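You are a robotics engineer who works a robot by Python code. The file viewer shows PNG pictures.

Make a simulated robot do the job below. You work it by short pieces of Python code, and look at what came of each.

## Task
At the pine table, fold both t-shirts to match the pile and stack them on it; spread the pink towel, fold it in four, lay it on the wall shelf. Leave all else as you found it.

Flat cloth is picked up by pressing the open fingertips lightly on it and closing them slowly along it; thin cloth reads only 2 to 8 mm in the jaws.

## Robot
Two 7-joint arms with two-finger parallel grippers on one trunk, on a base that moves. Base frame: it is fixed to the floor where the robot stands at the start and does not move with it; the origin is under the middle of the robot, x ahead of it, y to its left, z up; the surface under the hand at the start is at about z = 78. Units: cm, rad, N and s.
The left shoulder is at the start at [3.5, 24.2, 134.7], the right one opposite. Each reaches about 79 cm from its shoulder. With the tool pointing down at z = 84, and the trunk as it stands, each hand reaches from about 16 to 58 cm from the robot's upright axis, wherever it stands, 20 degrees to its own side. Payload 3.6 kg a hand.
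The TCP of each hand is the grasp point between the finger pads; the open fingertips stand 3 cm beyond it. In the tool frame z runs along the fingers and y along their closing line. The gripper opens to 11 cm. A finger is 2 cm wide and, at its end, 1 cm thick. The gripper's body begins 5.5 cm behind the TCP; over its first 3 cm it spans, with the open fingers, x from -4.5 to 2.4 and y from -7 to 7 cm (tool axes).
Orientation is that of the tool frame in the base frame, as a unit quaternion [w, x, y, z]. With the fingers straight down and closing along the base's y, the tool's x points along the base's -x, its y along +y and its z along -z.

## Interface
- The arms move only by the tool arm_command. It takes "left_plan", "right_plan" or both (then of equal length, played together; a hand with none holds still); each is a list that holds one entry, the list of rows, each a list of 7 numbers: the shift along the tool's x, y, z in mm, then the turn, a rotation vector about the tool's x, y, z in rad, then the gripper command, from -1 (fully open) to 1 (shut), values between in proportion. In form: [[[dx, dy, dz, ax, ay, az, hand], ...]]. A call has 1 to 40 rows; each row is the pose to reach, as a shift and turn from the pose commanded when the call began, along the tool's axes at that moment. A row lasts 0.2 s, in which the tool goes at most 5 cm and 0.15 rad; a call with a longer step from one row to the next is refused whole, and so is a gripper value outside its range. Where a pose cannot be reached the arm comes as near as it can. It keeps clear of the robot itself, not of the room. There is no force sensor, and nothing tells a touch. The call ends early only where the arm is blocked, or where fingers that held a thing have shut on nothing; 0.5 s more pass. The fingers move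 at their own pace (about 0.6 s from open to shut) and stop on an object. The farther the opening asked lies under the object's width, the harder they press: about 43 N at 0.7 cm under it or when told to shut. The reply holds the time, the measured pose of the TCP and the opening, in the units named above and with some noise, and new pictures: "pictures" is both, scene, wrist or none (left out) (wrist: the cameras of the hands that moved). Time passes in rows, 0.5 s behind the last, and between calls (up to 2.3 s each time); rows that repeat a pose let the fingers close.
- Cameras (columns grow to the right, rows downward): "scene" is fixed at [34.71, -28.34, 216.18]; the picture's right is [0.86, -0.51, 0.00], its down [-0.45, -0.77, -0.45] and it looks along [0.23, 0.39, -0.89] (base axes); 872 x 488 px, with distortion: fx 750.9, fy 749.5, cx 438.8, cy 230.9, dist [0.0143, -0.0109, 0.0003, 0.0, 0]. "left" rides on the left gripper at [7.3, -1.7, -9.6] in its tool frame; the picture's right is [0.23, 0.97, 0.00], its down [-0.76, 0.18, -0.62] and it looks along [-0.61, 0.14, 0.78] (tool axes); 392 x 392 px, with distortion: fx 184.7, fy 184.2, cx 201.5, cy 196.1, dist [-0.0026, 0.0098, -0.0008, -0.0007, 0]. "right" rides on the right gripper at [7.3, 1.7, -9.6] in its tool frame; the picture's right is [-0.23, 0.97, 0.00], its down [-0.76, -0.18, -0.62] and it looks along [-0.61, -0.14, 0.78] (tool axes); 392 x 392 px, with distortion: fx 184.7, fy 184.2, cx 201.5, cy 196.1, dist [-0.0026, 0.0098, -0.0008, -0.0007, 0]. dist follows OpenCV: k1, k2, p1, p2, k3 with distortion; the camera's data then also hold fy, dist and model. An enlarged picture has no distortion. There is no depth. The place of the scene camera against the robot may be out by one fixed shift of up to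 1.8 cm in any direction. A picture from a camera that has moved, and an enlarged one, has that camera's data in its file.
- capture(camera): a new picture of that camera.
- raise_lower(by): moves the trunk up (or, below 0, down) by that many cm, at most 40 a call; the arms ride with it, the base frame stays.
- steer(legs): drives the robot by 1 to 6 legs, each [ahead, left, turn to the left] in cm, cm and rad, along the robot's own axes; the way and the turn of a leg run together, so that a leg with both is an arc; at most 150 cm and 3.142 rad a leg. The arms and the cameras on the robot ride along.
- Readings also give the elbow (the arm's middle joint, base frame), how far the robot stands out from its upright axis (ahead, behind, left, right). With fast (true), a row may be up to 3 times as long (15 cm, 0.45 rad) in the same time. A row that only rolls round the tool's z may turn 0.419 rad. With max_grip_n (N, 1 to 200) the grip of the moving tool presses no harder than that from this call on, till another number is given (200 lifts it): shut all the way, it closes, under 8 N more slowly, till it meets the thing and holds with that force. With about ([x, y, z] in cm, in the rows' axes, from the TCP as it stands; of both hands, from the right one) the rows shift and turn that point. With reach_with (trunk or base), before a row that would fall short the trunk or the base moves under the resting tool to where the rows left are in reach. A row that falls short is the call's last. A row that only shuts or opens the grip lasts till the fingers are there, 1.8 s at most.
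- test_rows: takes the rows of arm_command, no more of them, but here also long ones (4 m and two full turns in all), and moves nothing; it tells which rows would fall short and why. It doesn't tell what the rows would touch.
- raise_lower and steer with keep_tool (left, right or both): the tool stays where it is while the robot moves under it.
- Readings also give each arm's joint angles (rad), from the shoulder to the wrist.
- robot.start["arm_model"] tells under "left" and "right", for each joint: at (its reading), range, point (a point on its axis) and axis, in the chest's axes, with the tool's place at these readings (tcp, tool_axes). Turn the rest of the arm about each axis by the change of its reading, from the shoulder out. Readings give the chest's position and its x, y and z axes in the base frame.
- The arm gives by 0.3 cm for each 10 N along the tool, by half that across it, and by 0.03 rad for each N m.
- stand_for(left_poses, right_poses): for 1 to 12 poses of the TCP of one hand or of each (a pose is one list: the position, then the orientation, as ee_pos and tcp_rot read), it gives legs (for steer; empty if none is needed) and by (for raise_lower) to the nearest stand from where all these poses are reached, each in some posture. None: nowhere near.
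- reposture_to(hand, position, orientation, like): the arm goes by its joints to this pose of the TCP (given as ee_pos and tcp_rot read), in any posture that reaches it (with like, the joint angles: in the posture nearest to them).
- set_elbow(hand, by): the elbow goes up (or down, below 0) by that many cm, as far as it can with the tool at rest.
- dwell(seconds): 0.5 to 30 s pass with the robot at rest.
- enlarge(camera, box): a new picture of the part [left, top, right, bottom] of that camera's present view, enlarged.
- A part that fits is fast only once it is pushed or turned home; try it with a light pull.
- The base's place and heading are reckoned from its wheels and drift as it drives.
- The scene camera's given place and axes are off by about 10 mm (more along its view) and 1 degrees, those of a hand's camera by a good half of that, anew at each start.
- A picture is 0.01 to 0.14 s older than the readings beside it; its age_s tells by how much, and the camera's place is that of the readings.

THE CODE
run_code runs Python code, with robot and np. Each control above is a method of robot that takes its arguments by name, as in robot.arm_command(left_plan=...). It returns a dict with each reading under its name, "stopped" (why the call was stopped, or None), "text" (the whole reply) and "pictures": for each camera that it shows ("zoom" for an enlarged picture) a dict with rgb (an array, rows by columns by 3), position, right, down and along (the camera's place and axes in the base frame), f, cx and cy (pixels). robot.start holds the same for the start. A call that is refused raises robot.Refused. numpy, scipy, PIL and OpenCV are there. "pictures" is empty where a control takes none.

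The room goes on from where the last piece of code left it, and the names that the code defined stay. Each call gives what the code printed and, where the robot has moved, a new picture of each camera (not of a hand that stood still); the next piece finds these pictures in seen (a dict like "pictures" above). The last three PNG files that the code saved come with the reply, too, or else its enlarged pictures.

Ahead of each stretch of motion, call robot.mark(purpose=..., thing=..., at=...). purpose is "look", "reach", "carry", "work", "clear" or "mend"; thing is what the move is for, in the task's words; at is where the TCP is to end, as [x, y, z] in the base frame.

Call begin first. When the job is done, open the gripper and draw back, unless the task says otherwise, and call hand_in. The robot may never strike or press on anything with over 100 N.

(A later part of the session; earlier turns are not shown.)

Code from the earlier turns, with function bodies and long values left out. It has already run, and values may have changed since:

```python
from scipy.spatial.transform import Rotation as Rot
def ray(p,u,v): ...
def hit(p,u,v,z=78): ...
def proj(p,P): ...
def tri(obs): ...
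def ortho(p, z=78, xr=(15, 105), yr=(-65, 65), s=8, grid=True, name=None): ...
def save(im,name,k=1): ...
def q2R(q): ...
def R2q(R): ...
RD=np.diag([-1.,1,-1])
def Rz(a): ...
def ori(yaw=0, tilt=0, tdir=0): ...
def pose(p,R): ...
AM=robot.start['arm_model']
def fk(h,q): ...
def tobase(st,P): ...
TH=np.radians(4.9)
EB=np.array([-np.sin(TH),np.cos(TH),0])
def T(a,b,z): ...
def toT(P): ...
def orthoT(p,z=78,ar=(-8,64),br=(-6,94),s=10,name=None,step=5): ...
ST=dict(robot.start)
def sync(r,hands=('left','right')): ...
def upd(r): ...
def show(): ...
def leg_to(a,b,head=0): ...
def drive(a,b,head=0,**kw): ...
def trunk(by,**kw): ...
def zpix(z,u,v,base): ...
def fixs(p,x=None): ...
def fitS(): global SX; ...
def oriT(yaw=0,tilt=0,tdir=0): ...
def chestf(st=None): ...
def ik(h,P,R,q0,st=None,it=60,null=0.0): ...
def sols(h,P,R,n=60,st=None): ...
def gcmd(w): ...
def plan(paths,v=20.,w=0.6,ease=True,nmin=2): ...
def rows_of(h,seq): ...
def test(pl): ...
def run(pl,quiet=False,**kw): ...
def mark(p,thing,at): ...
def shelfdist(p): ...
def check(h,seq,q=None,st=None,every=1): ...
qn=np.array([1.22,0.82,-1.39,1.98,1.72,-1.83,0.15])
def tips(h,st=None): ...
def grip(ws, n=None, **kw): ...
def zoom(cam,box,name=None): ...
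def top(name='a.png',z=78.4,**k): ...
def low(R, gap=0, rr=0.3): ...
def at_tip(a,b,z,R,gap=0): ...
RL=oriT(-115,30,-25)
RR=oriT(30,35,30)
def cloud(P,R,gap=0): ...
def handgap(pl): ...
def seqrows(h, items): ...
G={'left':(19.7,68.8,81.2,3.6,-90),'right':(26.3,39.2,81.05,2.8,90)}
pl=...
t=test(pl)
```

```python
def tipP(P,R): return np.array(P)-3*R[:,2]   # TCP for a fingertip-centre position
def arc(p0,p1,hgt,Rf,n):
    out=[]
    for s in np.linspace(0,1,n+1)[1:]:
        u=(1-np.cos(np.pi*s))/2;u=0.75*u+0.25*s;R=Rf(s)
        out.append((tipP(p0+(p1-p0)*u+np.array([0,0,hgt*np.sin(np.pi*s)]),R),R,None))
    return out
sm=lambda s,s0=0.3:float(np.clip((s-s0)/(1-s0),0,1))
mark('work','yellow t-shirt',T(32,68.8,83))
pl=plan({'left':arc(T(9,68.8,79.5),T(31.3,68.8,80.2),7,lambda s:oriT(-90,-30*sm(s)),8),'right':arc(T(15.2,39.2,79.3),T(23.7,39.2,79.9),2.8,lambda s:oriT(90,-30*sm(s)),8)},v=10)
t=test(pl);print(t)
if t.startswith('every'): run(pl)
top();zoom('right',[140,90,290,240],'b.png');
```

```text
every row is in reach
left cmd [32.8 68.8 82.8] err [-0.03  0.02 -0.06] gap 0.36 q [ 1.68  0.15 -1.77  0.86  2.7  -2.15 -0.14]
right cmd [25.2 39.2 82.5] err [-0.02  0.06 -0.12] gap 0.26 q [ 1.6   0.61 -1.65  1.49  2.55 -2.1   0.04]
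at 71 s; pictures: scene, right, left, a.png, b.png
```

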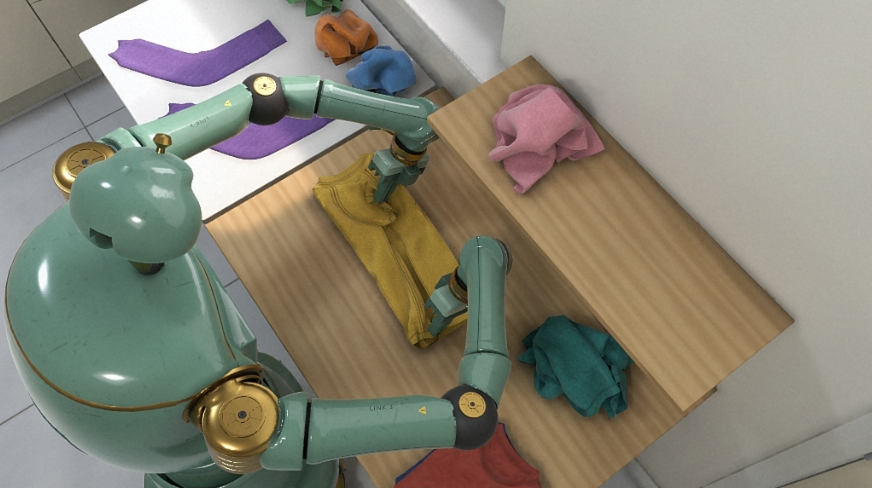

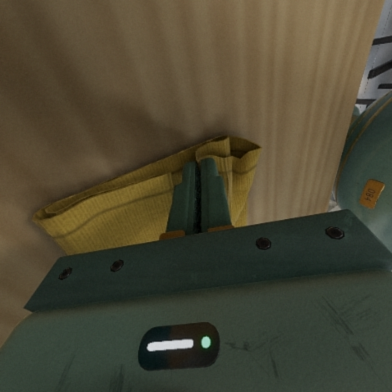

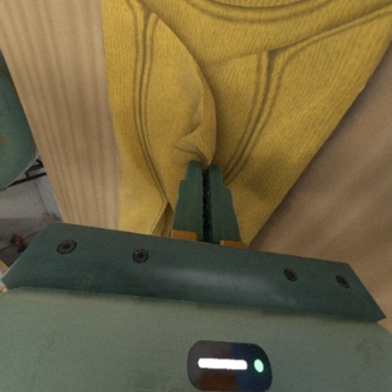

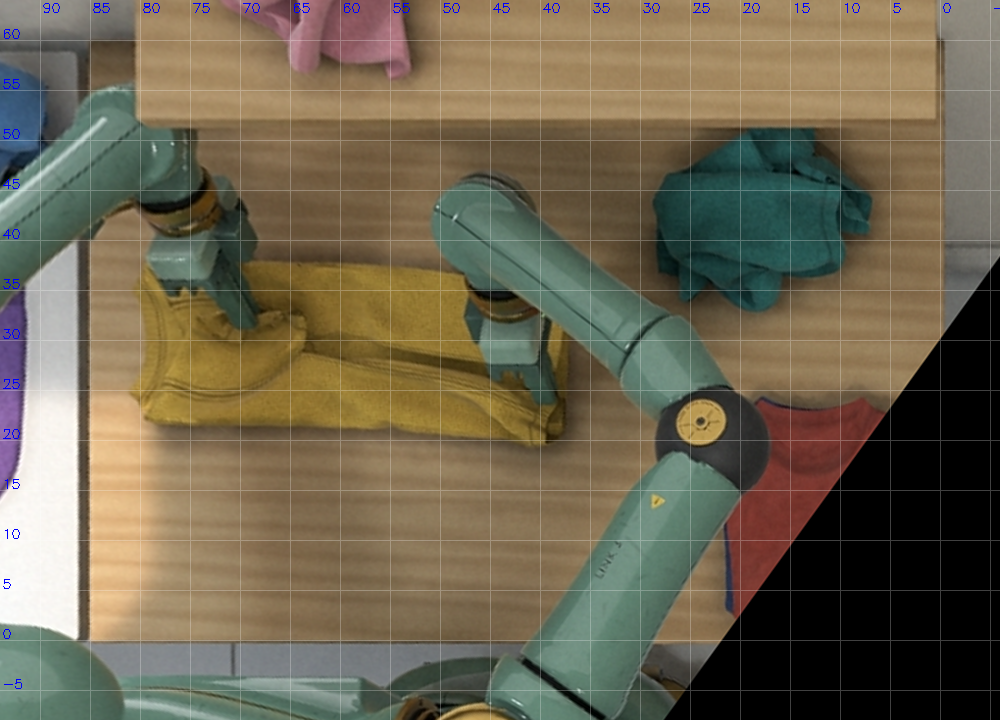

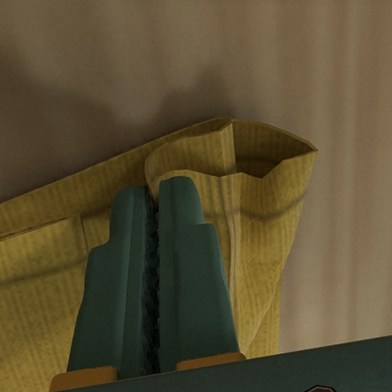

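```python
mark('clear','yellow t-shirt',T(37,68.8,87))
RL2=oriT(-90,-22);RR2=oriT(90,-25)
pl=plan({'left':[(tipP(T(32,68.8,80.2),oriT(-90,-30)),None,0),(tipP(T(34.5,68.8,80.5),RL2),RL2,2.6),(tipP(T(37,68.8,84),oriT(-90,-5)),oriT(-90,-5),3)],
 'right':[(tipP(T(25.4,39,79.7),oriT(90,-30)),None,0),(tipP(T(28,39,79.8),RR2),RR2,2.2),(tipP(T(30,39,83),oriT(90,-5)),oriT(90,-5),3)]},v=[4,4,8])
t=test(pl);print(t);check('right',pl['right'],every=3);check('left',pl['left'],every=3)
if t.startswith('every'): run(pl)
top();zoom('right',[140,60,320,240],'b.png');zoom('scene',[280,130,520,370],'c.png');
```

```text
every row is in reach
r [25.44 39.16 82.45] err 0.0 [ 1.61  0.61 -1.66  1.47  2.55 -2.1   0.02] marg 0.31 elb [ 15.02  19.11 105.23] shelf 12.4
r [27.37 38.98 82.31] err 0.0 [ 1.61  0.57 -1.65  1.38  2.55 -2.12 -0.02] marg 0.31 elb [ 15.54  20.09 105.15] shelf 12.0
r [29.36 39.   82.57] err 0.0 [ 1.61  0.57 -1.61  1.38  2.45 -2.08 -0.05] marg 0.42 elb [ 15.59  20.17 105.18] shelf 10.9
r [30.22 39.   85.46] err 0.0 [ 1.64  0.69 -1.55  1.65  2.17 -1.92  0.01] marg 0.70 elb [ 13.91  16.95 106.6 ] shelf 8.7
l [32.86 68.8  82.8 ] err 0.0 [ 1.61  0.16 -1.6   0.84  2.62 -2.26 -0.05] marg 0.24 elb [ 18.79  84.79 104.48] shelf 13.8
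l [33.8  68.8  82.82] err 0.0 [ 1.58  0.13 -1.52  0.8   2.55 -2.31 -0.04] marg 0.31 elb [ 18.69  84.14 103.86] shelf 13.6
l [35.75 68.8  83.36] err 0.0 [ 1.58  0.16 -1.45  0.86  2.37 -2.21 -0.08] marg 0.49 elb [ 18.68  85.   104.04] shelf 12.3
l [37.11 68.8  86.44] err 0.0 [ 1.62  0.28 -1.44  1.16  2.15 -2.04 -0.02] marg 0.69 elb [ 18.45  88.84 105.57] shelf 9.4
left cmd [37.26 68.8  86.99] err [-0.01 -0.03 -0.02] gap 2.9 q [ 1.74  0.3  -1.64  1.19  2.21 -1.86 -0.09]
right cmd [30.26 39.   85.99] err [-0.03  0.05 -0.03] gap 2.93 q [ 1.63  0.7  -1.52  1.69  2.13 -1.92  0.04]
at 73 s; pictures: scene, right, left, a.png, b.png, c.png
```

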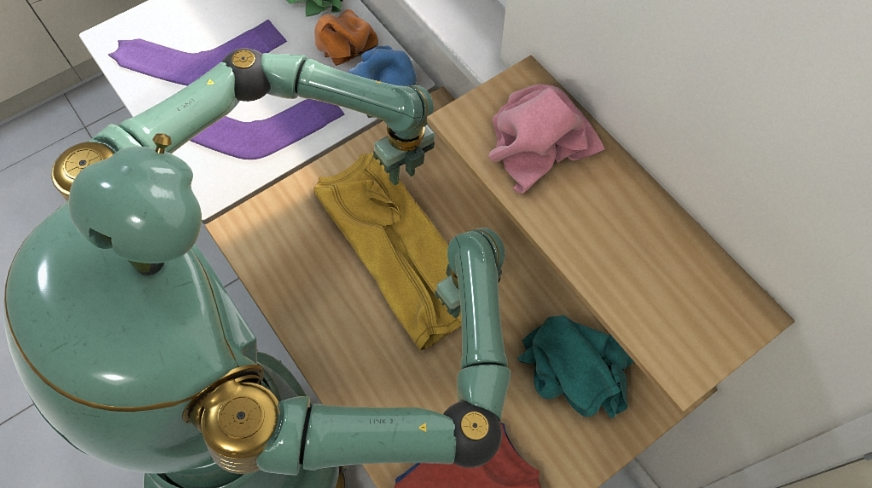

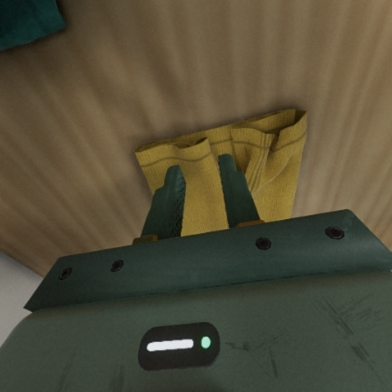

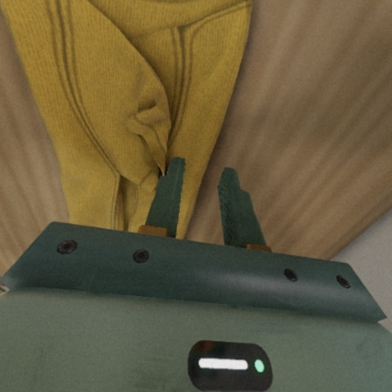

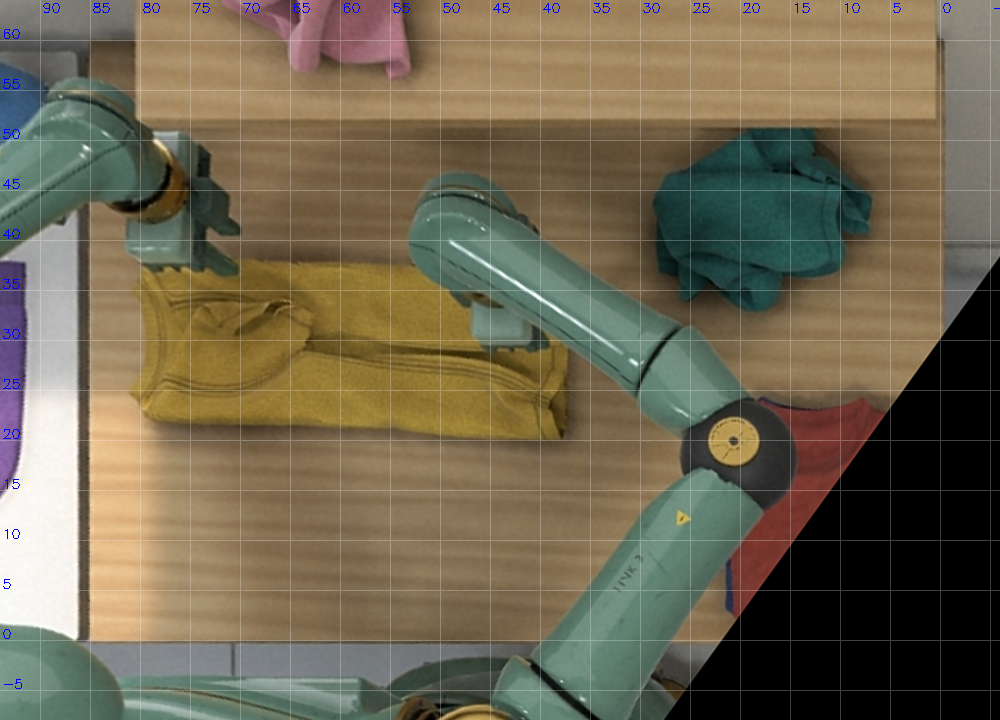

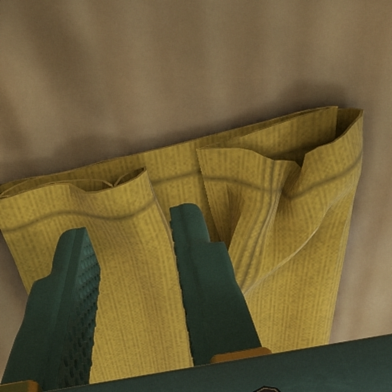

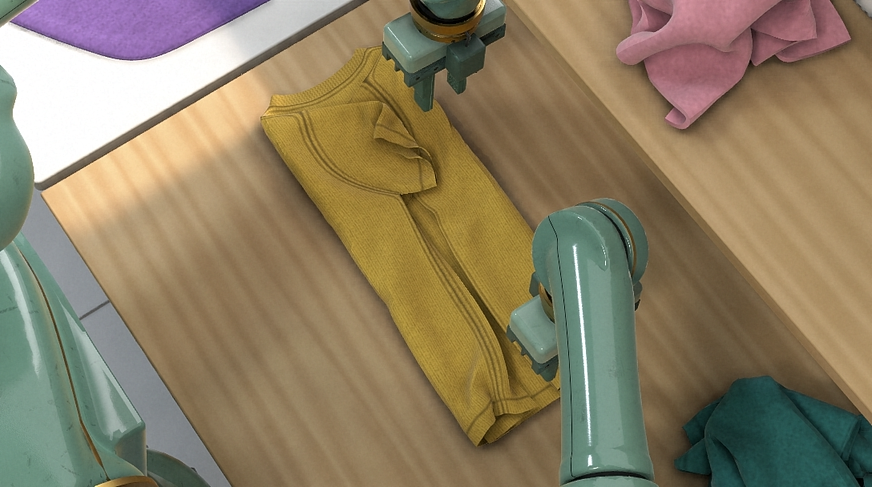

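```python
CH=np.array([[134.8,1.7,2.4],[123.9,3.9,6.1],[114.85,6.6,10.6],[111.1,8.15,12.9]])
def fake(a,b,head,z=None):
    z=z or ST['chest position'][2]
    off=np.polyval(np.polyfit(CH[:,0],CH[:,1],2),z);bow=np.polyval(np.polyfit(CH[:,0],CH[:,2],2),z)
    R=Rz(np.degrees(TH)+head)@Rot.from_euler('y',bow,degrees=True).as_matrix();t=TH+np.radians(head)
    return {'chest position':T(a,b,z)+off*np.array([np.cos(t),np.sin(t),0]),'chest axes':R.T}
def score(st,poses,verbose=False):
    worst=9
    for h,seq in poses.items():
        q=qn.copy();rg=np.array(AM[h]['range'])
        for P,R,*_ in seq:
            q,e,pts=ik(h,P,R,q,st,null=0.1);m=np.minimum(q-rg[:,0],rg[:,1]-q);m[3]=min(m[3],(q[3]-0.35))
            s=min(m.min(),1)-e if e>0.2 else min(m.min(),1)
            if verbose: print(h[0],toT(P),'err %.1f'%e,q,'m %.2f'%s,'elb',pts[3],'shelf %.1f'%min(shelfdist(pts[3]+(pts[5]-pts[3])*t) for t in np.linspace(0,1,8)))
            worst=min(worst,s)
    return worst
def ori2(yaw,ta=0,tb=0):
    # fingers lean by ta toward +a and by tb toward +b
    Ra=Rot.from_rotvec(np.array([0,-1,0])*np.radians(ta)).as_matrix();Rb=Rot.from_rotvec(np.array([1,0,0])*np.radians(tb)).as_matrix()
    return Rz(np.degrees(TH))@Rb@Ra@Rz(yaw)@RD
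print(ori2(0,20,0)[:,2],ori2(0,0,20)[:,2])
def mk(lst): return [(tipP(T(a_,b_,z_),R),R,1) for a_,b_,z_,R in lst]
poses={'left':mk([(36.6,78,78.5,ori2(-180,0,-4)),(35.5,60,88,ori2(-180,8,0)),(34.6,39.5,80.5,ori2(-180,0,20))]),
'right':mk([(23,78,78.5,ori2(0,22,-4)),(22,60,88,ori2(0,30,0)),(21,39.5,80.5,ori2(0,22,20))])}
print('gap',handgap(poses))
for head in(0,-15,-25,-35):
    print(head,[(b_,round(score(fake(-22,b_,head),poses),2)) for b_ in(46,50,54,58,62)])
```

```text
[ 0.34  0.03 -0.94] [-0.03  0.34 -0.94]
gap 7.9
0 [(46, np.float64(-41.76)), (50, np.float64(-30.75)), (54, np.float64(-24.35)), (58, np.float64(-30.34)), (62, np.float64(-45.5))]
-15 [(46, np.float64(-60.59)), (50, np.float64(-51.04)), (54, np.float64(-41.22)), (58, np.float64(-31.01)), (62, np.float64(-20.3))]
-25 [(46, np.float64(-71.09)), (50, np.float64(-62.07)), (54, np.float64(-52.98)), (58, np.float64(-43.73)), (62, np.float64(-34.23))]
-35 [(46, np.float64(-78.55)), (50, np.float64(-70.7)), (54, np.float64(-62.58)), (58, np.float64(-54.23)), (62, np.float64(-45.7))]
at 73 s; pictures: none, as the robot has not moved
```

```python
score(fake(-22,54,0),poses,True);print();score(fake(-22,62,-15),poses,True)
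print(robot.stand_for(left_poses=[pose(p,R) for p,R,_ in poses['left']],right_poses=[pose(p,R) for p,R,_ in poses['right']])['text'])
```

```text
l [36.6  78.21 81.49] err 0.0 [ 1.33  0.65 -1.14  1.4   1.87 -1.94 -1.85] m 0.93 elb [12.13 95.01 99.77] shelf 21.1
l [35.08 60.   90.97] err 0.0 [ 1.62  0.31 -1.35  1.5   1.95 -2.05 -1.31] m 0.71 elb [ 18.26  84.94 105.85] shelf 6.0
l [34.6  38.47 83.32] err 24.3 [ 1.52 -0.4  -1.02  0.34  1.38 -2.26 -1.43] m -24.35 elb [ 15.16  63.69 104.54] shelf 9.3
r [21.88 78.19 81.27] err 18.8 [ 1.38 -0.4  -1.57  0.92  1.41 -1.96  2.15] m -18.80 elb [13.26 44.69 99.43] shelf 23.6
r [20.5 60.  90.6] err 0.0 [ 1.72  0.02 -1.63  1.97  1.74 -2.16  2.68] m 0.33 elb [ 19.18  32.24 108.05] shelf 19.3
r [19.88 38.55 83.11] err 0.0 [ 1.25  1.02 -1.43  2.4   1.19 -1.38  1.9 ] m 0.11 elb [  4.42   4.83 101.13] shelf 27.9

l [36.6  78.21 81.49] err 0.0 [ 1.25  0.95 -1.15  1.7   1.89 -1.84 -1.62] m 0.81 elb [ 17.42 101.22 101.17] shelf 21.1
l [35.08 60.   90.97] err 0.0 [ 1.63  0.51 -1.36  1.67  1.99 -2.07 -1.06] m 0.79 elb [ 24.6   87.66 106.31] shelf 6.0
l [34.6  38.47 83.32] err 8.1 [ 1.48 -0.4  -0.99  0.48  1.45 -2.31 -1.25] m -8.10 elb [ 16.19  61.84 103.5 ] shelf 10.0
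r [21.88 78.19 81.27] err 20.3 [ 1.29 -0.4  -1.57  1.08  1.34 -2.    2.05] m -20.30 elb [ 8.58 44.17 97.19] shelf 25.7
r [20.5 60.  90.6] err 0.0 [ 1.57 -0.01 -1.52  1.96  1.61 -2.18  2.37] m 0.39 elb [ 11.62  31.25 103.65] shelf 27.5
r [19.88 38.55 83.11] err 0.0 [ 1.15  0.84 -1.21  2.17  1.41 -1.4   1.45] m 0.35 elb [-5.9  10.47 97.64] shelf 27.9
legs: None
by: None
at 73 s; pictures: scene
```

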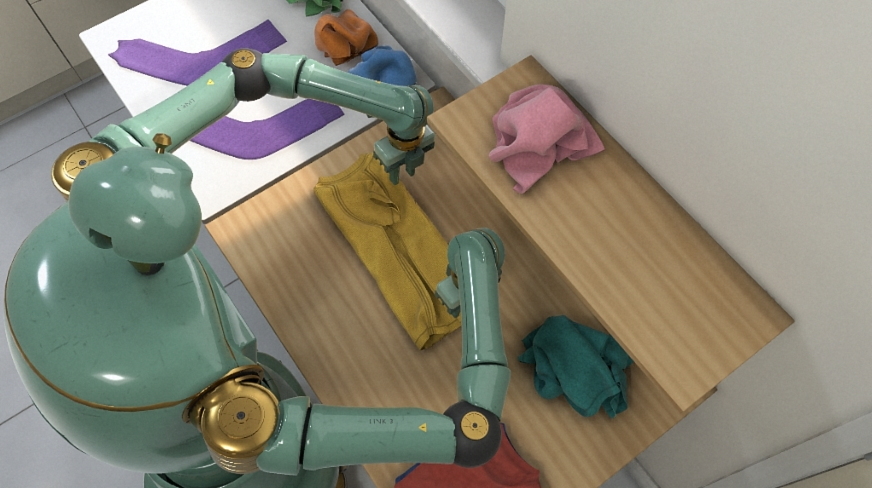

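```python
pA={'left':mk([(36.6,78,78.5,ori2(-180,8,-4)),(36,72,85,ori2(-180,22,0))]),'right':mk([(23,78,78.5,ori2(0,20,-4)),(22.5,72,85,ori2(0,32,0))])}
pB={'left':mk([(35,46,85,ori2(-180,22,0)),(34.6,39.5,80.5,ori2(-180,10,20)),(34,40,78.5,ori2(-180,8,0))]),'right':mk([(21.3,46,85,ori2(0,32,0)),(21,39.5,80.5,ori2(0,22,20)),(21.5,40,78.5,ori2(0,20,0))])}
print(handgap(pA),handgap(pB))
print([(b_,round(float(score(fake(-22,b_,0),pA)),2)) for b_ in(62,65,68,71,74)])
print([(b_,round(float(score(fake(-22,b_,0),pB)),2)) for b_ in(30,33,36,39,42,45)])
score(fake(-22,68,0),pA,True);score(fake(-22,38,0),pB,True);
```

```text
4.6 4.8
[(62, 0.08), (65, 0.18), (68, 0.28), (71, 0.34), (74, 0.32)]
[(30, 0.1), (33, 0.2), (36, 0.29), (39, 0.28), (42, 0.22), (45, 0.09)]
l [36.18 78.21 81.46] err 0.0 [ 1.35  0.4  -1.23  1.48  1.66 -1.86 -1.57] m 0.81 elb [ 15.25 101.91  98.51] shelf 21.7
l [34.88 72.   87.78] err 0.0 [ 1.5   0.31 -1.36  1.66  1.56 -1.95 -1.23] m 0.71 elb [ 17.46  98.87 102.17] shelf 16.0
r [21.97 78.2  81.31] err 0.0 [ 1.45 -0.12 -1.61  1.58  1.59 -2.08  2.38] m 0.28 elb [16.75 50.52 99.98] shelf 24.1
r [20.91 72.   87.54] err 0.0 [ 1.67  0.08 -1.7   2.02  1.6  -2.12  2.67] m 0.33 elb [ 19.07  44.35 106.22] shelf 19.8
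l [33.88 46.   87.78] err 0.0 [ 1.44  0.43 -1.3   1.78  1.57 -2.   -1.24] m 0.73 elb [ 16.03  72.55 101.11] shelf 12.7
l [34.08 38.49 83.28] err 0.0 [ 1.57 -0.04 -1.57  1.18  1.84 -2.19 -1.19] m 0.36 elb [ 18.33  58.08 103.7 ] shelf 12.5
l [33.58 40.   81.47] err 0.0 [ 1.45  0.2  -1.42  1.42  1.69 -1.87 -1.36] m 0.61 elb [ 17.52  65.66 100.59] shelf 12.8
r [19.71 46.   87.54] err 0.0 [ 1.59 -0.05 -1.65  1.91  1.63 -2.24  2.72] m 0.29 elb [ 18.34  18.38 104.02] shelf 21.1
r [19.88 38.55 83.11] err 0.0 [ 1.25  0.42 -1.45  2.19  1.22 -1.77  2.29] m 0.33 elb [13.66  3.88 95.53] shelf 27.9
r [20.47 40.   81.32] err 0.0 [ 1.43  0.18 -1.61  1.95  1.54 -2.06  2.44] m 0.56 elb [17.11 11.21 99.17] shelf 24.2
at 73 s; pictures: none, as the robot has not moved
```

```python
mark('reach','yellow t-shirt',T(36.2,78,81.5))
drive(-22,66);show()
RLs=ori2(-180,8,-4);RRs=ori2(0,20,-4)
if ST['stopped'] is None:
    pl=plan({'left':[(tipP(T(36.8,78.2,81.5),RLs),RLs,4.4)],'right':[(tipP(T(23,78.2,81.5),RRs),RRs,4.4)]},v=20,w=0.7)
    t=test(pl);print(t,handgap(pl));check('right',pl['right'],every=4);check('left',pl['left'],every=4)
    if t.startswith('every') and handgap(pl)>2: run(pl)
orthoT(zoom('left',[60,40,340,320]),z=78.7,ar=(18,44),br=(66,88),s=25,step=2,name='b.png');orthoT(zoom('right',[60,40,340,320]),z=78.7,ar=(16,42),br=(66,88),s=25,step=2,name='c.png');
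```

```text
left T [37.27 75.87 86.95] gap 2.9 q [ 1.74  0.3  -1.64  1.19  2.21 -1.86 -0.09] elbT [ 18.71  96.26 108.71]
right T [30.24 46.11 85.97] gap 2.93 q [ 1.63  0.7  -1.51  1.69  2.13 -1.92  0.03] elbT [ 13.46  23.55 106.39]
base T [-21.66  66.01] head 0.3 chest [-13.77  65.73 111.01] bow 13.0 t 74.7 stopped None
every row is in reach 5.9
r [30.   47.03 85.92] err 0.0 [ 1.63  0.69 -1.53  1.7   2.11 -1.89  0.09] marg 0.75 elb [ 13.75  23.9  106.55] shelf 9.1
r [27.46 56.96 85.41] err 0.0 [ 1.66  0.52 -1.61  1.84  1.9  -1.71  0.8 ] marg 0.68 elb [ 16.45  28.62 106.67] shelf 13.7
r [24.75 67.54 84.87] err 0.0 [ 1.71  0.2  -1.71  1.81  1.74 -1.7   1.63] marg 0.60 elb [ 19.18  38.23 107.5 ] shelf 19.2
r [22.21 77.47 84.36] err 0.0 [ 1.73 -0.19 -1.78  1.55  1.75 -1.81  2.31] marg 0.21 elb [ 18.18  50.24 108.1 ] shelf 20.3
l [37.24 75.95 86.88] err 0.0 [ 1.71  0.3  -1.59  1.2   2.18 -1.9  -0.11] marg 0.68 elb [ 18.62  96.39 107.96] shelf 15.4
l [36.97 76.73 86.11] err 0.0 [ 1.65  0.36 -1.51  1.31  2.04 -1.9  -0.53] marg 0.76 elb [ 18.02  98.07 106.27] shelf 16.2
l [36.68 77.56 85.3 ] err 0.0 [ 1.57  0.43 -1.43  1.43  1.89 -1.87 -1.02] marg 0.83 elb [ 17.02 100.18 104.38] shelf 18.0
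l [36.41 78.33 84.53] err 0.0 [ 1.5   0.49 -1.36  1.52  1.79 -1.81 -1.53] marg 0.89 elb [ 15.79 102.16 102.59] shelf 20.3
left cmd [36.38 78.41 84.46] err [-0.12 -0.07  0.09] gap 4.3 q [ 1.5   0.5  -1.37  1.54  1.79 -1.79 -1.57]
right cmd [21.97 78.4  84.31] err [-0.03 -0.08 -0.03] gap 4.3 q [ 1.78 -0.24 -1.83  1.52  1.78 -1.76  2.36]
at 79 s; pictures: scene, right, left, b.png, c.png
```

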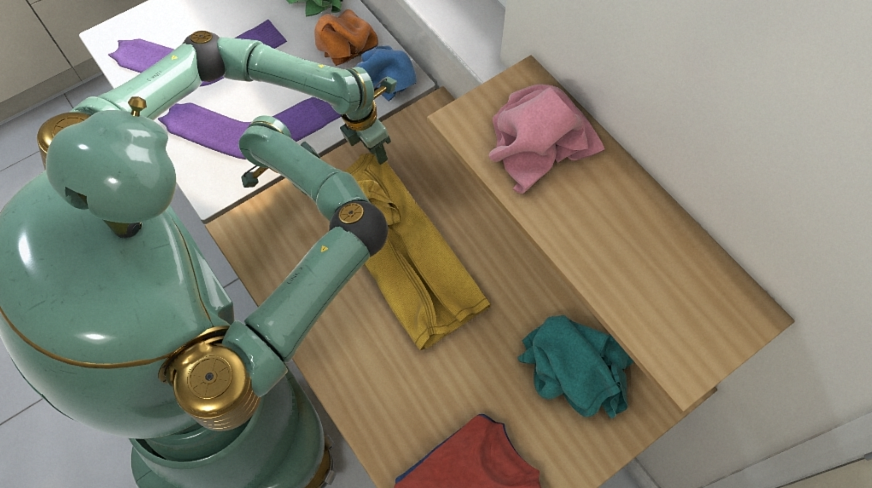

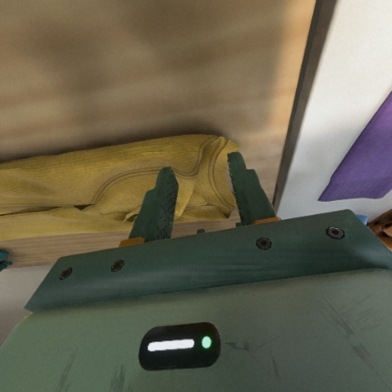

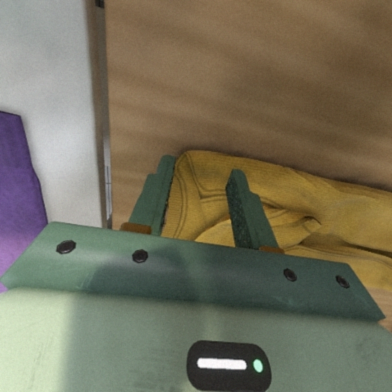

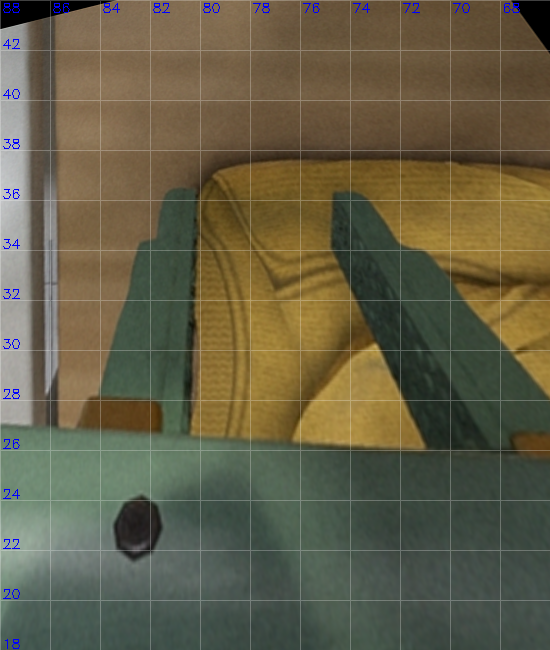

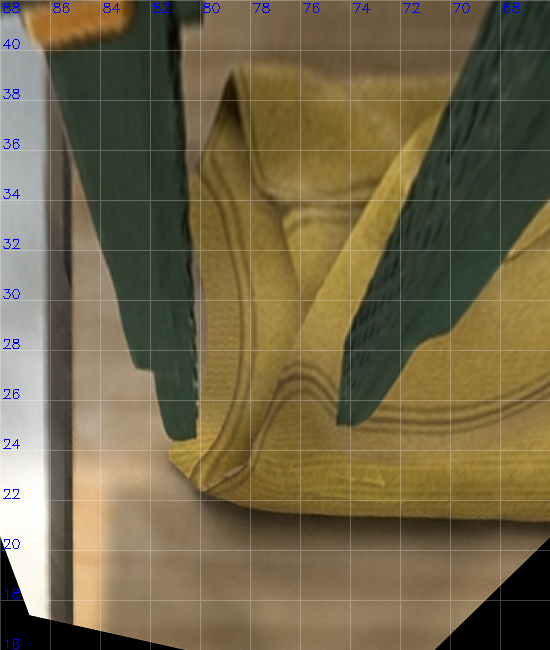

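```python
def pinch_rows(h,P,R,w0,keep=None,n=5,lift=0.25):
    # keep: base direction of the finger that is to stay put (None: both move)
    y=R[:,1];s=0 if keep is None else np.sign(y@keep)
    it=[(P+s*y*(w0-o)/2,R,o) for o in np.linspace(w0,0.9,n)[1:]]
    Pe=it[-1][0];it+=[(Pe,R,0.0),(Pe+np.array([0,0,lift]),R,0.0)]
    return seqrows(h,it)
def tip_at(a,b,zlow,R,gap):
    # fingertip centre over (a,b), lowest corner at zlow
    P=tipP(T(a,b,0),R);P[2]=zlow-low(R,gap)[2];return P
RLs=ori2(-180,8,-5.5);RRs=ori2(0,20,-5.5)
PL=tip_at(35.9,77.7,78.05,RLs,4.1);PR=tip_at(23.8,77.9,77.85,RRs,4.2)
run(plan({'left':[(PL,RLs,4.1)],'right':[(PR,RRs,4.2)]},v=4))
zoom('left',[120,100,290,270],'a.png');zoom('right',[120,100,290,270],'b.png');
```

```text
left cmd [35.48 77.98 81.37] err [-0.07 -0.08  0.44] gap 4.03 q [ 1.44  0.51 -1.37  1.55  1.71 -1.72 -1.59]
right cmd [22.77 78.17 81.18] err [-0.1  -0.02  0.32] gap 4.15 q [ 1.72 -0.26 -1.87  1.45  1.72 -1.73  2.31]
at 81 s; pictures: scene, right, left, a.png, b.png
```

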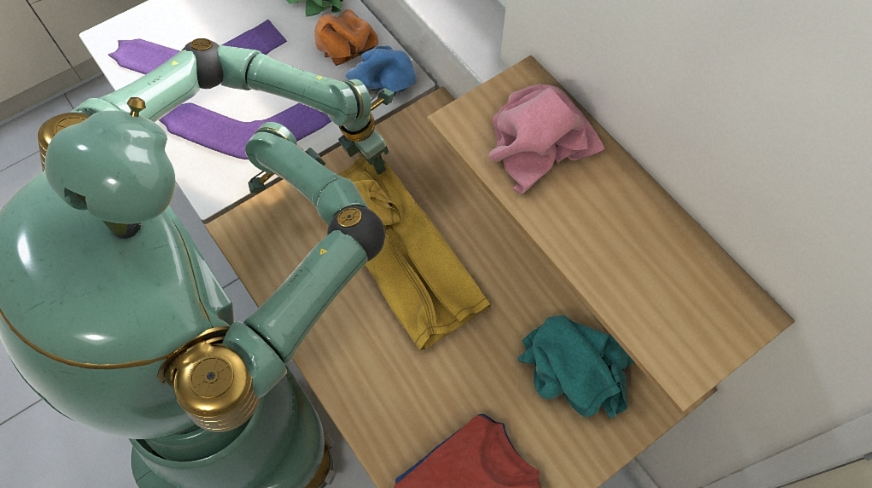

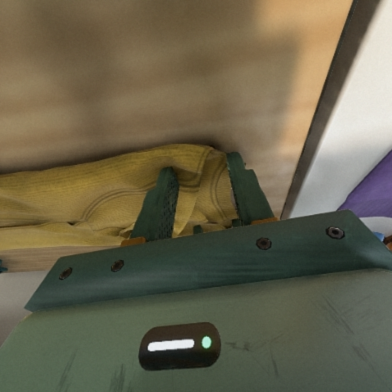

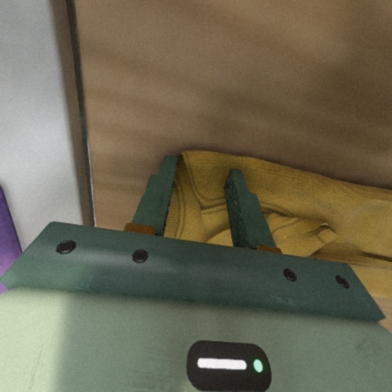

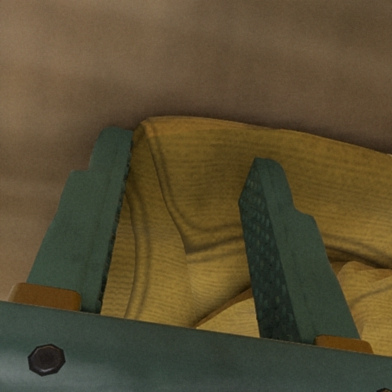

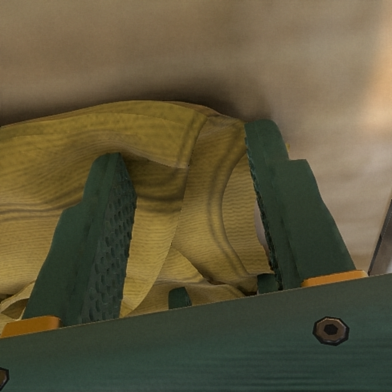

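```python
UP=np.array([0,0,1.])
mark('work','yellow t-shirt',T(35.5,76.4,81.8))
run({'left':pinch_rows('left',PL+0.1*UP,RLs,4.1,-EB,n=6),'right':pinch_rows('right',PR+0.05*UP,RRs,4.2,-EB,n=6)})
zoom('left',[120,100,290,270],'a.png');zoom('right',[120,100,290,270],'b.png');
```

```text
left cmd [35.48 76.39 81.88] err [-0.13 -0.09  0.11] gap 0.41 q [ 1.45  0.47 -1.38  1.54  1.72 -1.73 -1.57]
right cmd [22.77 76.53 81.64] err [-0.03 -0.1   0.01] gap 0.43 q [ 1.74 -0.2  -1.88  1.52  1.72 -1.73  2.33]
at 84 s; pictures: scene, right, left, a.png, b.png
```

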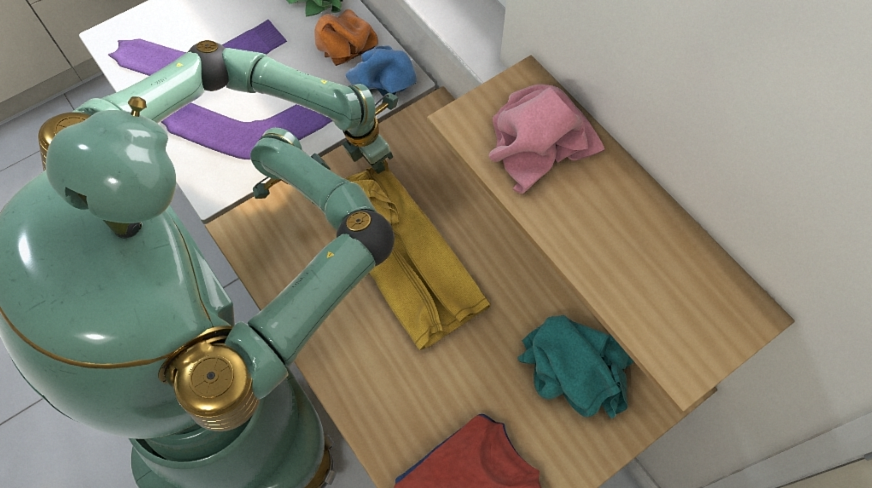

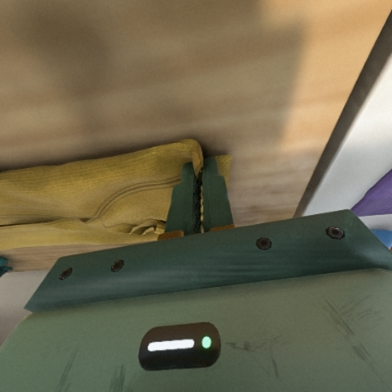

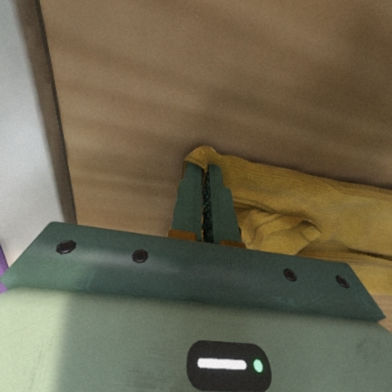

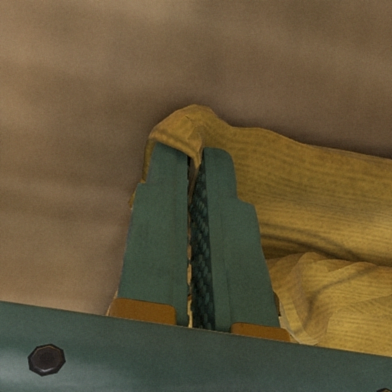

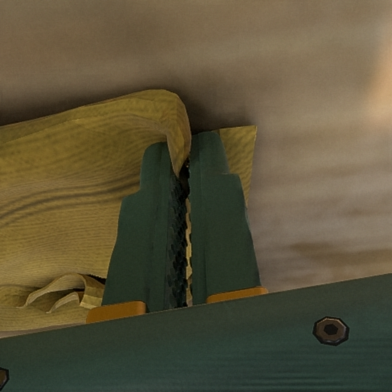

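```python
def shelfgap(h,seq,shift=(0,0,0)):
    return round(min(min(shelfdist(p) for p in toT(cloud(P,R,(1-g)*5.5))+np.array(shift)) for P,R,g in seq),1)
def W(a,b,z,R,o=None): return (tipP(T(a,b,z),R),R,o)
pl=plan({'left':[W(35.8,74.5,83,ori2(-180,16,-5)),W(35.2,71.3,90.3,ori2(-180,32,0))],'right':[W(23.6,74.6,83,ori2(0,26,-5)),W(22.8,71.3,90.3,ori2(0,40,0))]},v=10,w=0.5)
t=test(pl);print(t,handgap(pl),shelfgap('left',pl['left']),shelfgap('left',pl['left'][-1:],(0,-20,0)))
if t.startswith('every') and handgap(pl)>2 and shelfgap('left',pl['left'][-1:],(0,-20,0))>3:
    mark('work','yellow t-shirt',T(34.5,42,83));run(pl);show()
zoom('scene',[280,110,540,370],'c.png');
```

```text
every row is in reach 2.2 8.1 4.2
left cmd [33.61 71.3  92.84] err [-0.12 -0.11  0.07] gap 0.41 q [ 1.66  0.41 -1.47  1.89  1.54 -1.94 -1.07]
right cmd [20.87 71.3  92.6 ] err [ 0.03 -0.11 -0.06] gap 0.43 q [ 2.06 -0.06 -1.87  2.05  1.67 -1.88  2.78]
left T [33.49 71.19 92.91] gap 0.41 q [ 1.66  0.41 -1.47  1.89  1.54 -1.94 -1.07] elbT [ 17.66  99.47 106.9 ]
right T [20.9  71.19 92.54] gap 0.43 q [ 2.06 -0.06 -1.87  2.05  1.67 -1.88  2.78] elbT [ 18.22  46.11 117.99]
base T [-21.66  65.97] head 0.3 chest [-13.76  65.64 111.08] bow 13.0 t 85.9 stopped None
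at 86 s; pictures: scene, right, left, c.png
```

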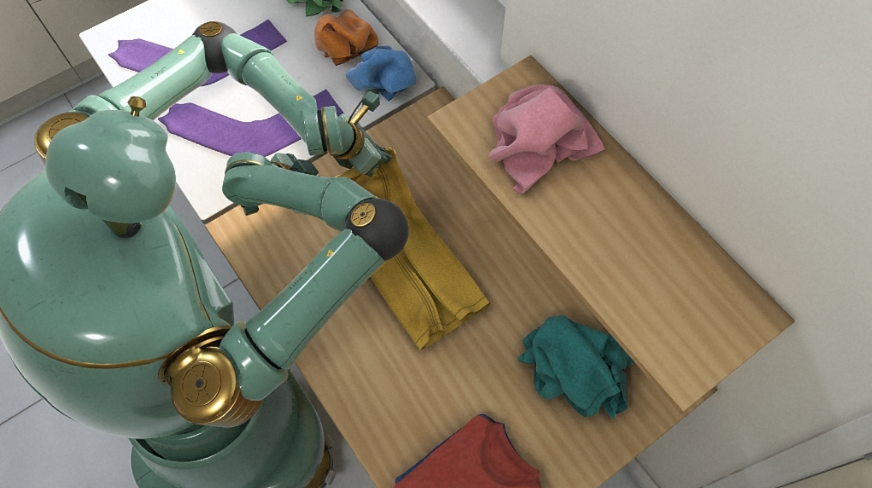

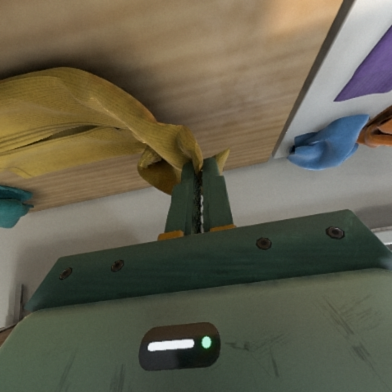

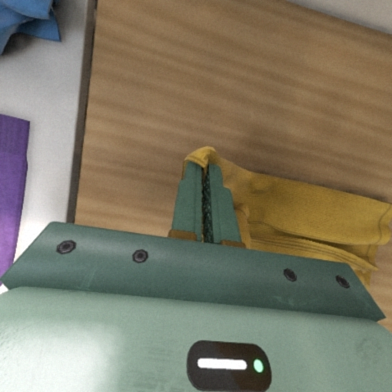

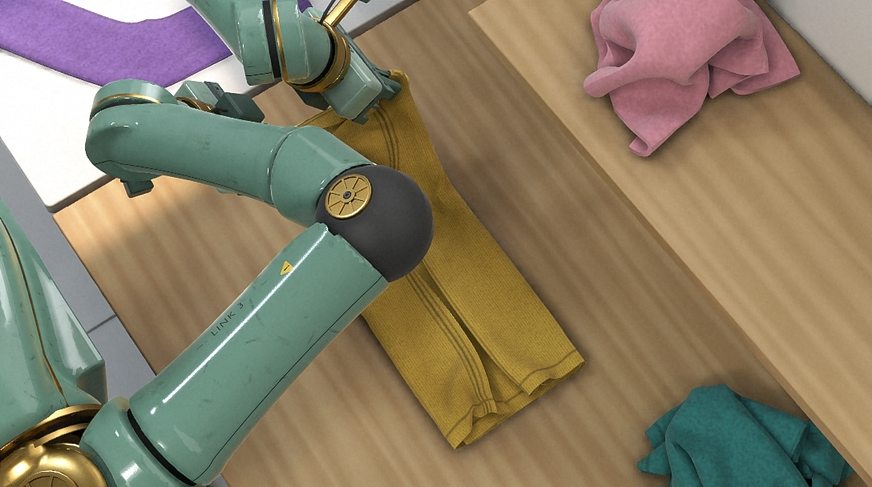

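```python
drive(-22.3,44,0.3);show()
top();
```

```text
left T [32.72 49.57 92.87] gap 0.41 q [ 1.66  0.41 -1.47  1.89  1.54 -1.94 -1.07] elbT [ 16.81  77.83 106.9 ]
right T [20.1  49.56 92.57] gap 0.43 q [ 2.06 -0.06 -1.87  2.05  1.67 -1.88  2.78] elbT [ 17.47  24.6  118.  ]
base T [-23.33  43.87] head 0.5 chest [-14.53  43.95 111.08] bow 13.0 t 88.5 stopped None
at 89 s; pictures: scene, right, left, a.png
```

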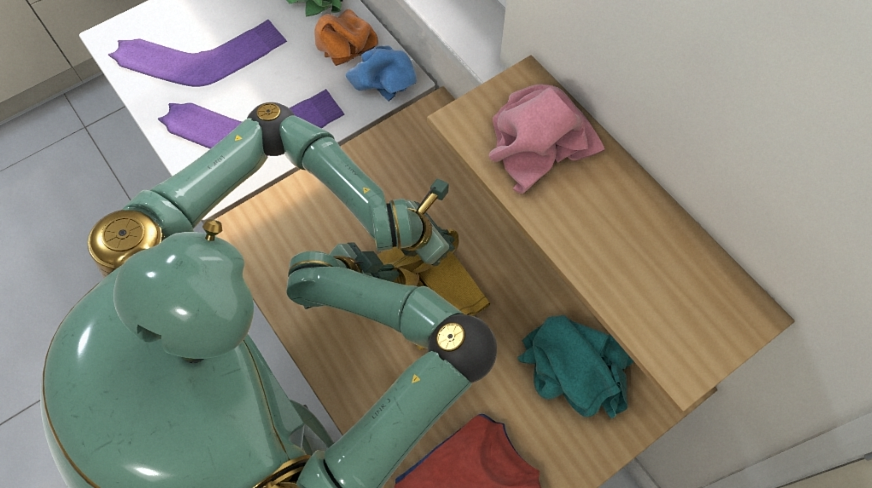

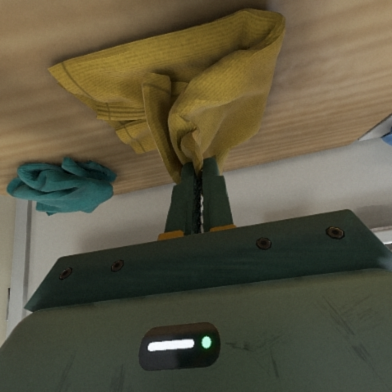

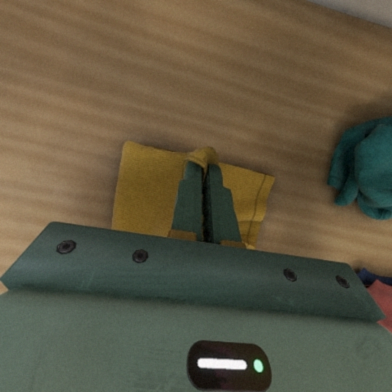

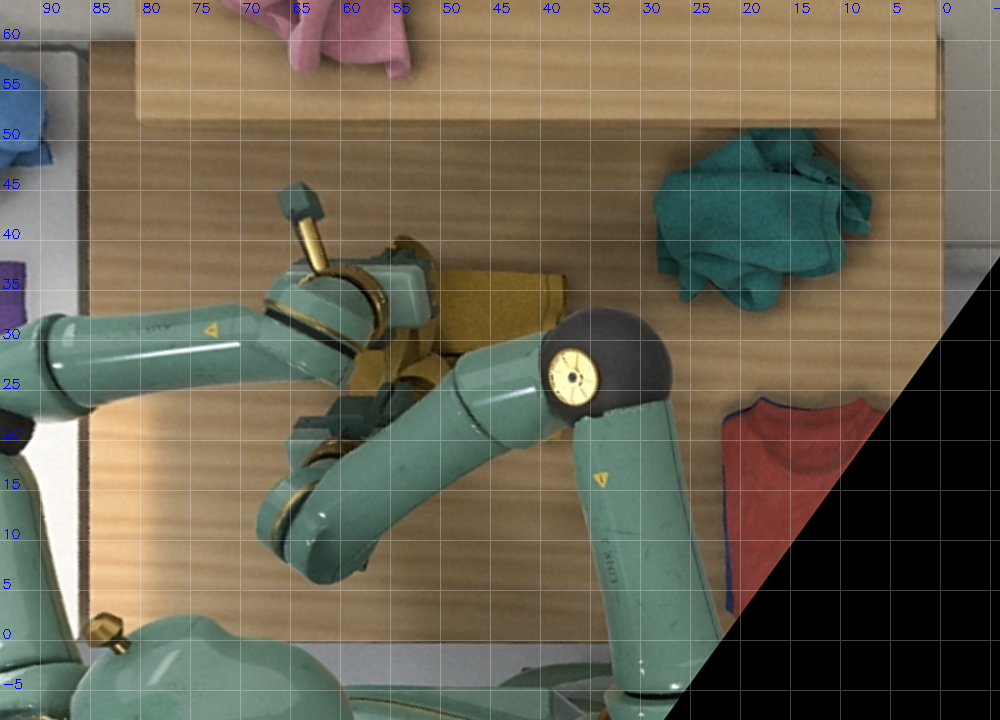

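```python
zr=zoom('right',[60,0,290,230],'a.png');zl=zoom('left',[100,110,290,300],'b.png');zs=zoom('scene',[350,210,510,340],'c.png');
```

```text
at 89 s; pictures: a.png, b.png, c.png
```

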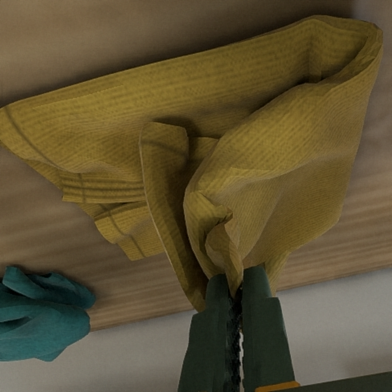

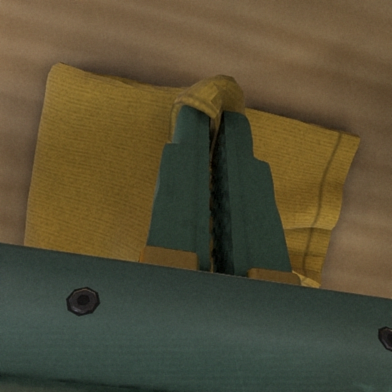

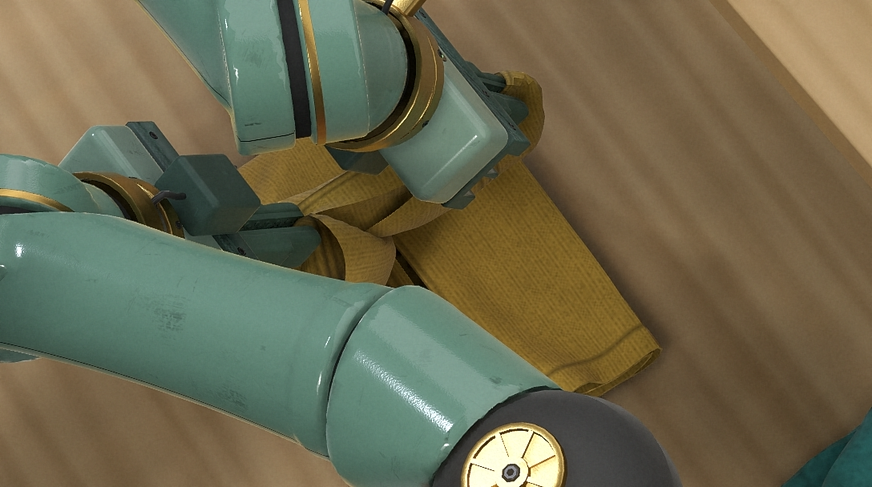

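```python
print('far hem corner',toT(hit(zl,360,137,78.8)),'far fold end',toT(hit(zl,58,64,79.3)),'near hem',toT(hit(zr,2,108,78.5)),'near fold',toT(hit(zr,340,16,78.8)))
pl=plan({'left':[W(34.6,45.3,85.3,ori2(-180,20,5)),W(34.7,41.6,80.8,ori2(-180,10,15))],'right':[W(22.1,45.3,85.3,ori2(0,30,5)),W(22.2,41.6,80.8,ori2(0,22,15))]},v=8,w=0.5)
t=test(pl);print(t,handgap(pl),shelfgap('left',pl['left']))
```

```text
far hem corner [36.03 37.38 78.8 ] far fold end [36.57 58.47 79.3 ] near hem [20.12 38.77 78.5 ] near fold [20.56 56.29 78.8 ]
every row is in reach 2.5 4.4
at 89 s; pictures: scene
```

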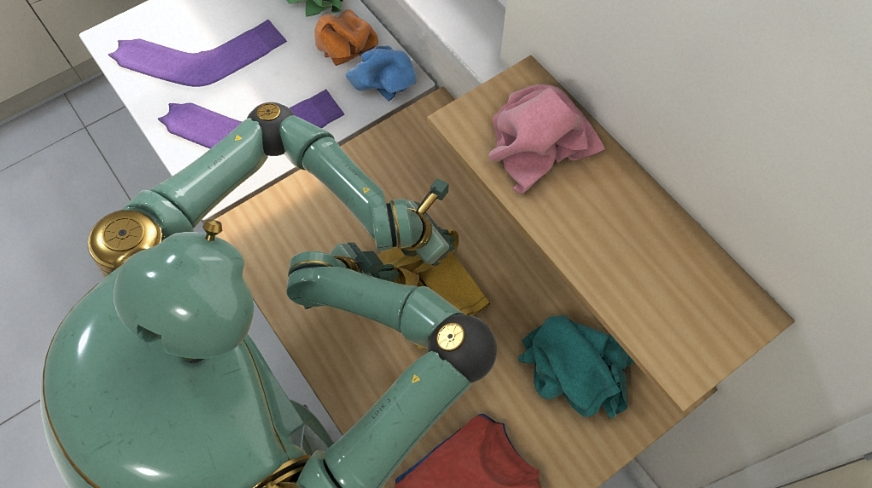

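```python
run(pl)
zr=zoom('right',[90,40,330,280],'a.png');zl=zoom('left',[70,60,310,300],'b.png');top('c.png');
```

```text
left cmd [34.18 40.84 83.65] err [-0.07  0.1   0.02] gap 0.41 q [ 1.59 -0.12 -1.56  1.06  1.8  -2.05 -1.29]
right cmd [21.08 40.88 83.49] err [0.04 0.11 0.02] gap 0.43 q [ 1.72  0.47 -1.86  2.19  1.27 -1.42  2.36]
at 91 s; pictures: scene, right, left, a.png, b.png, c.png
```

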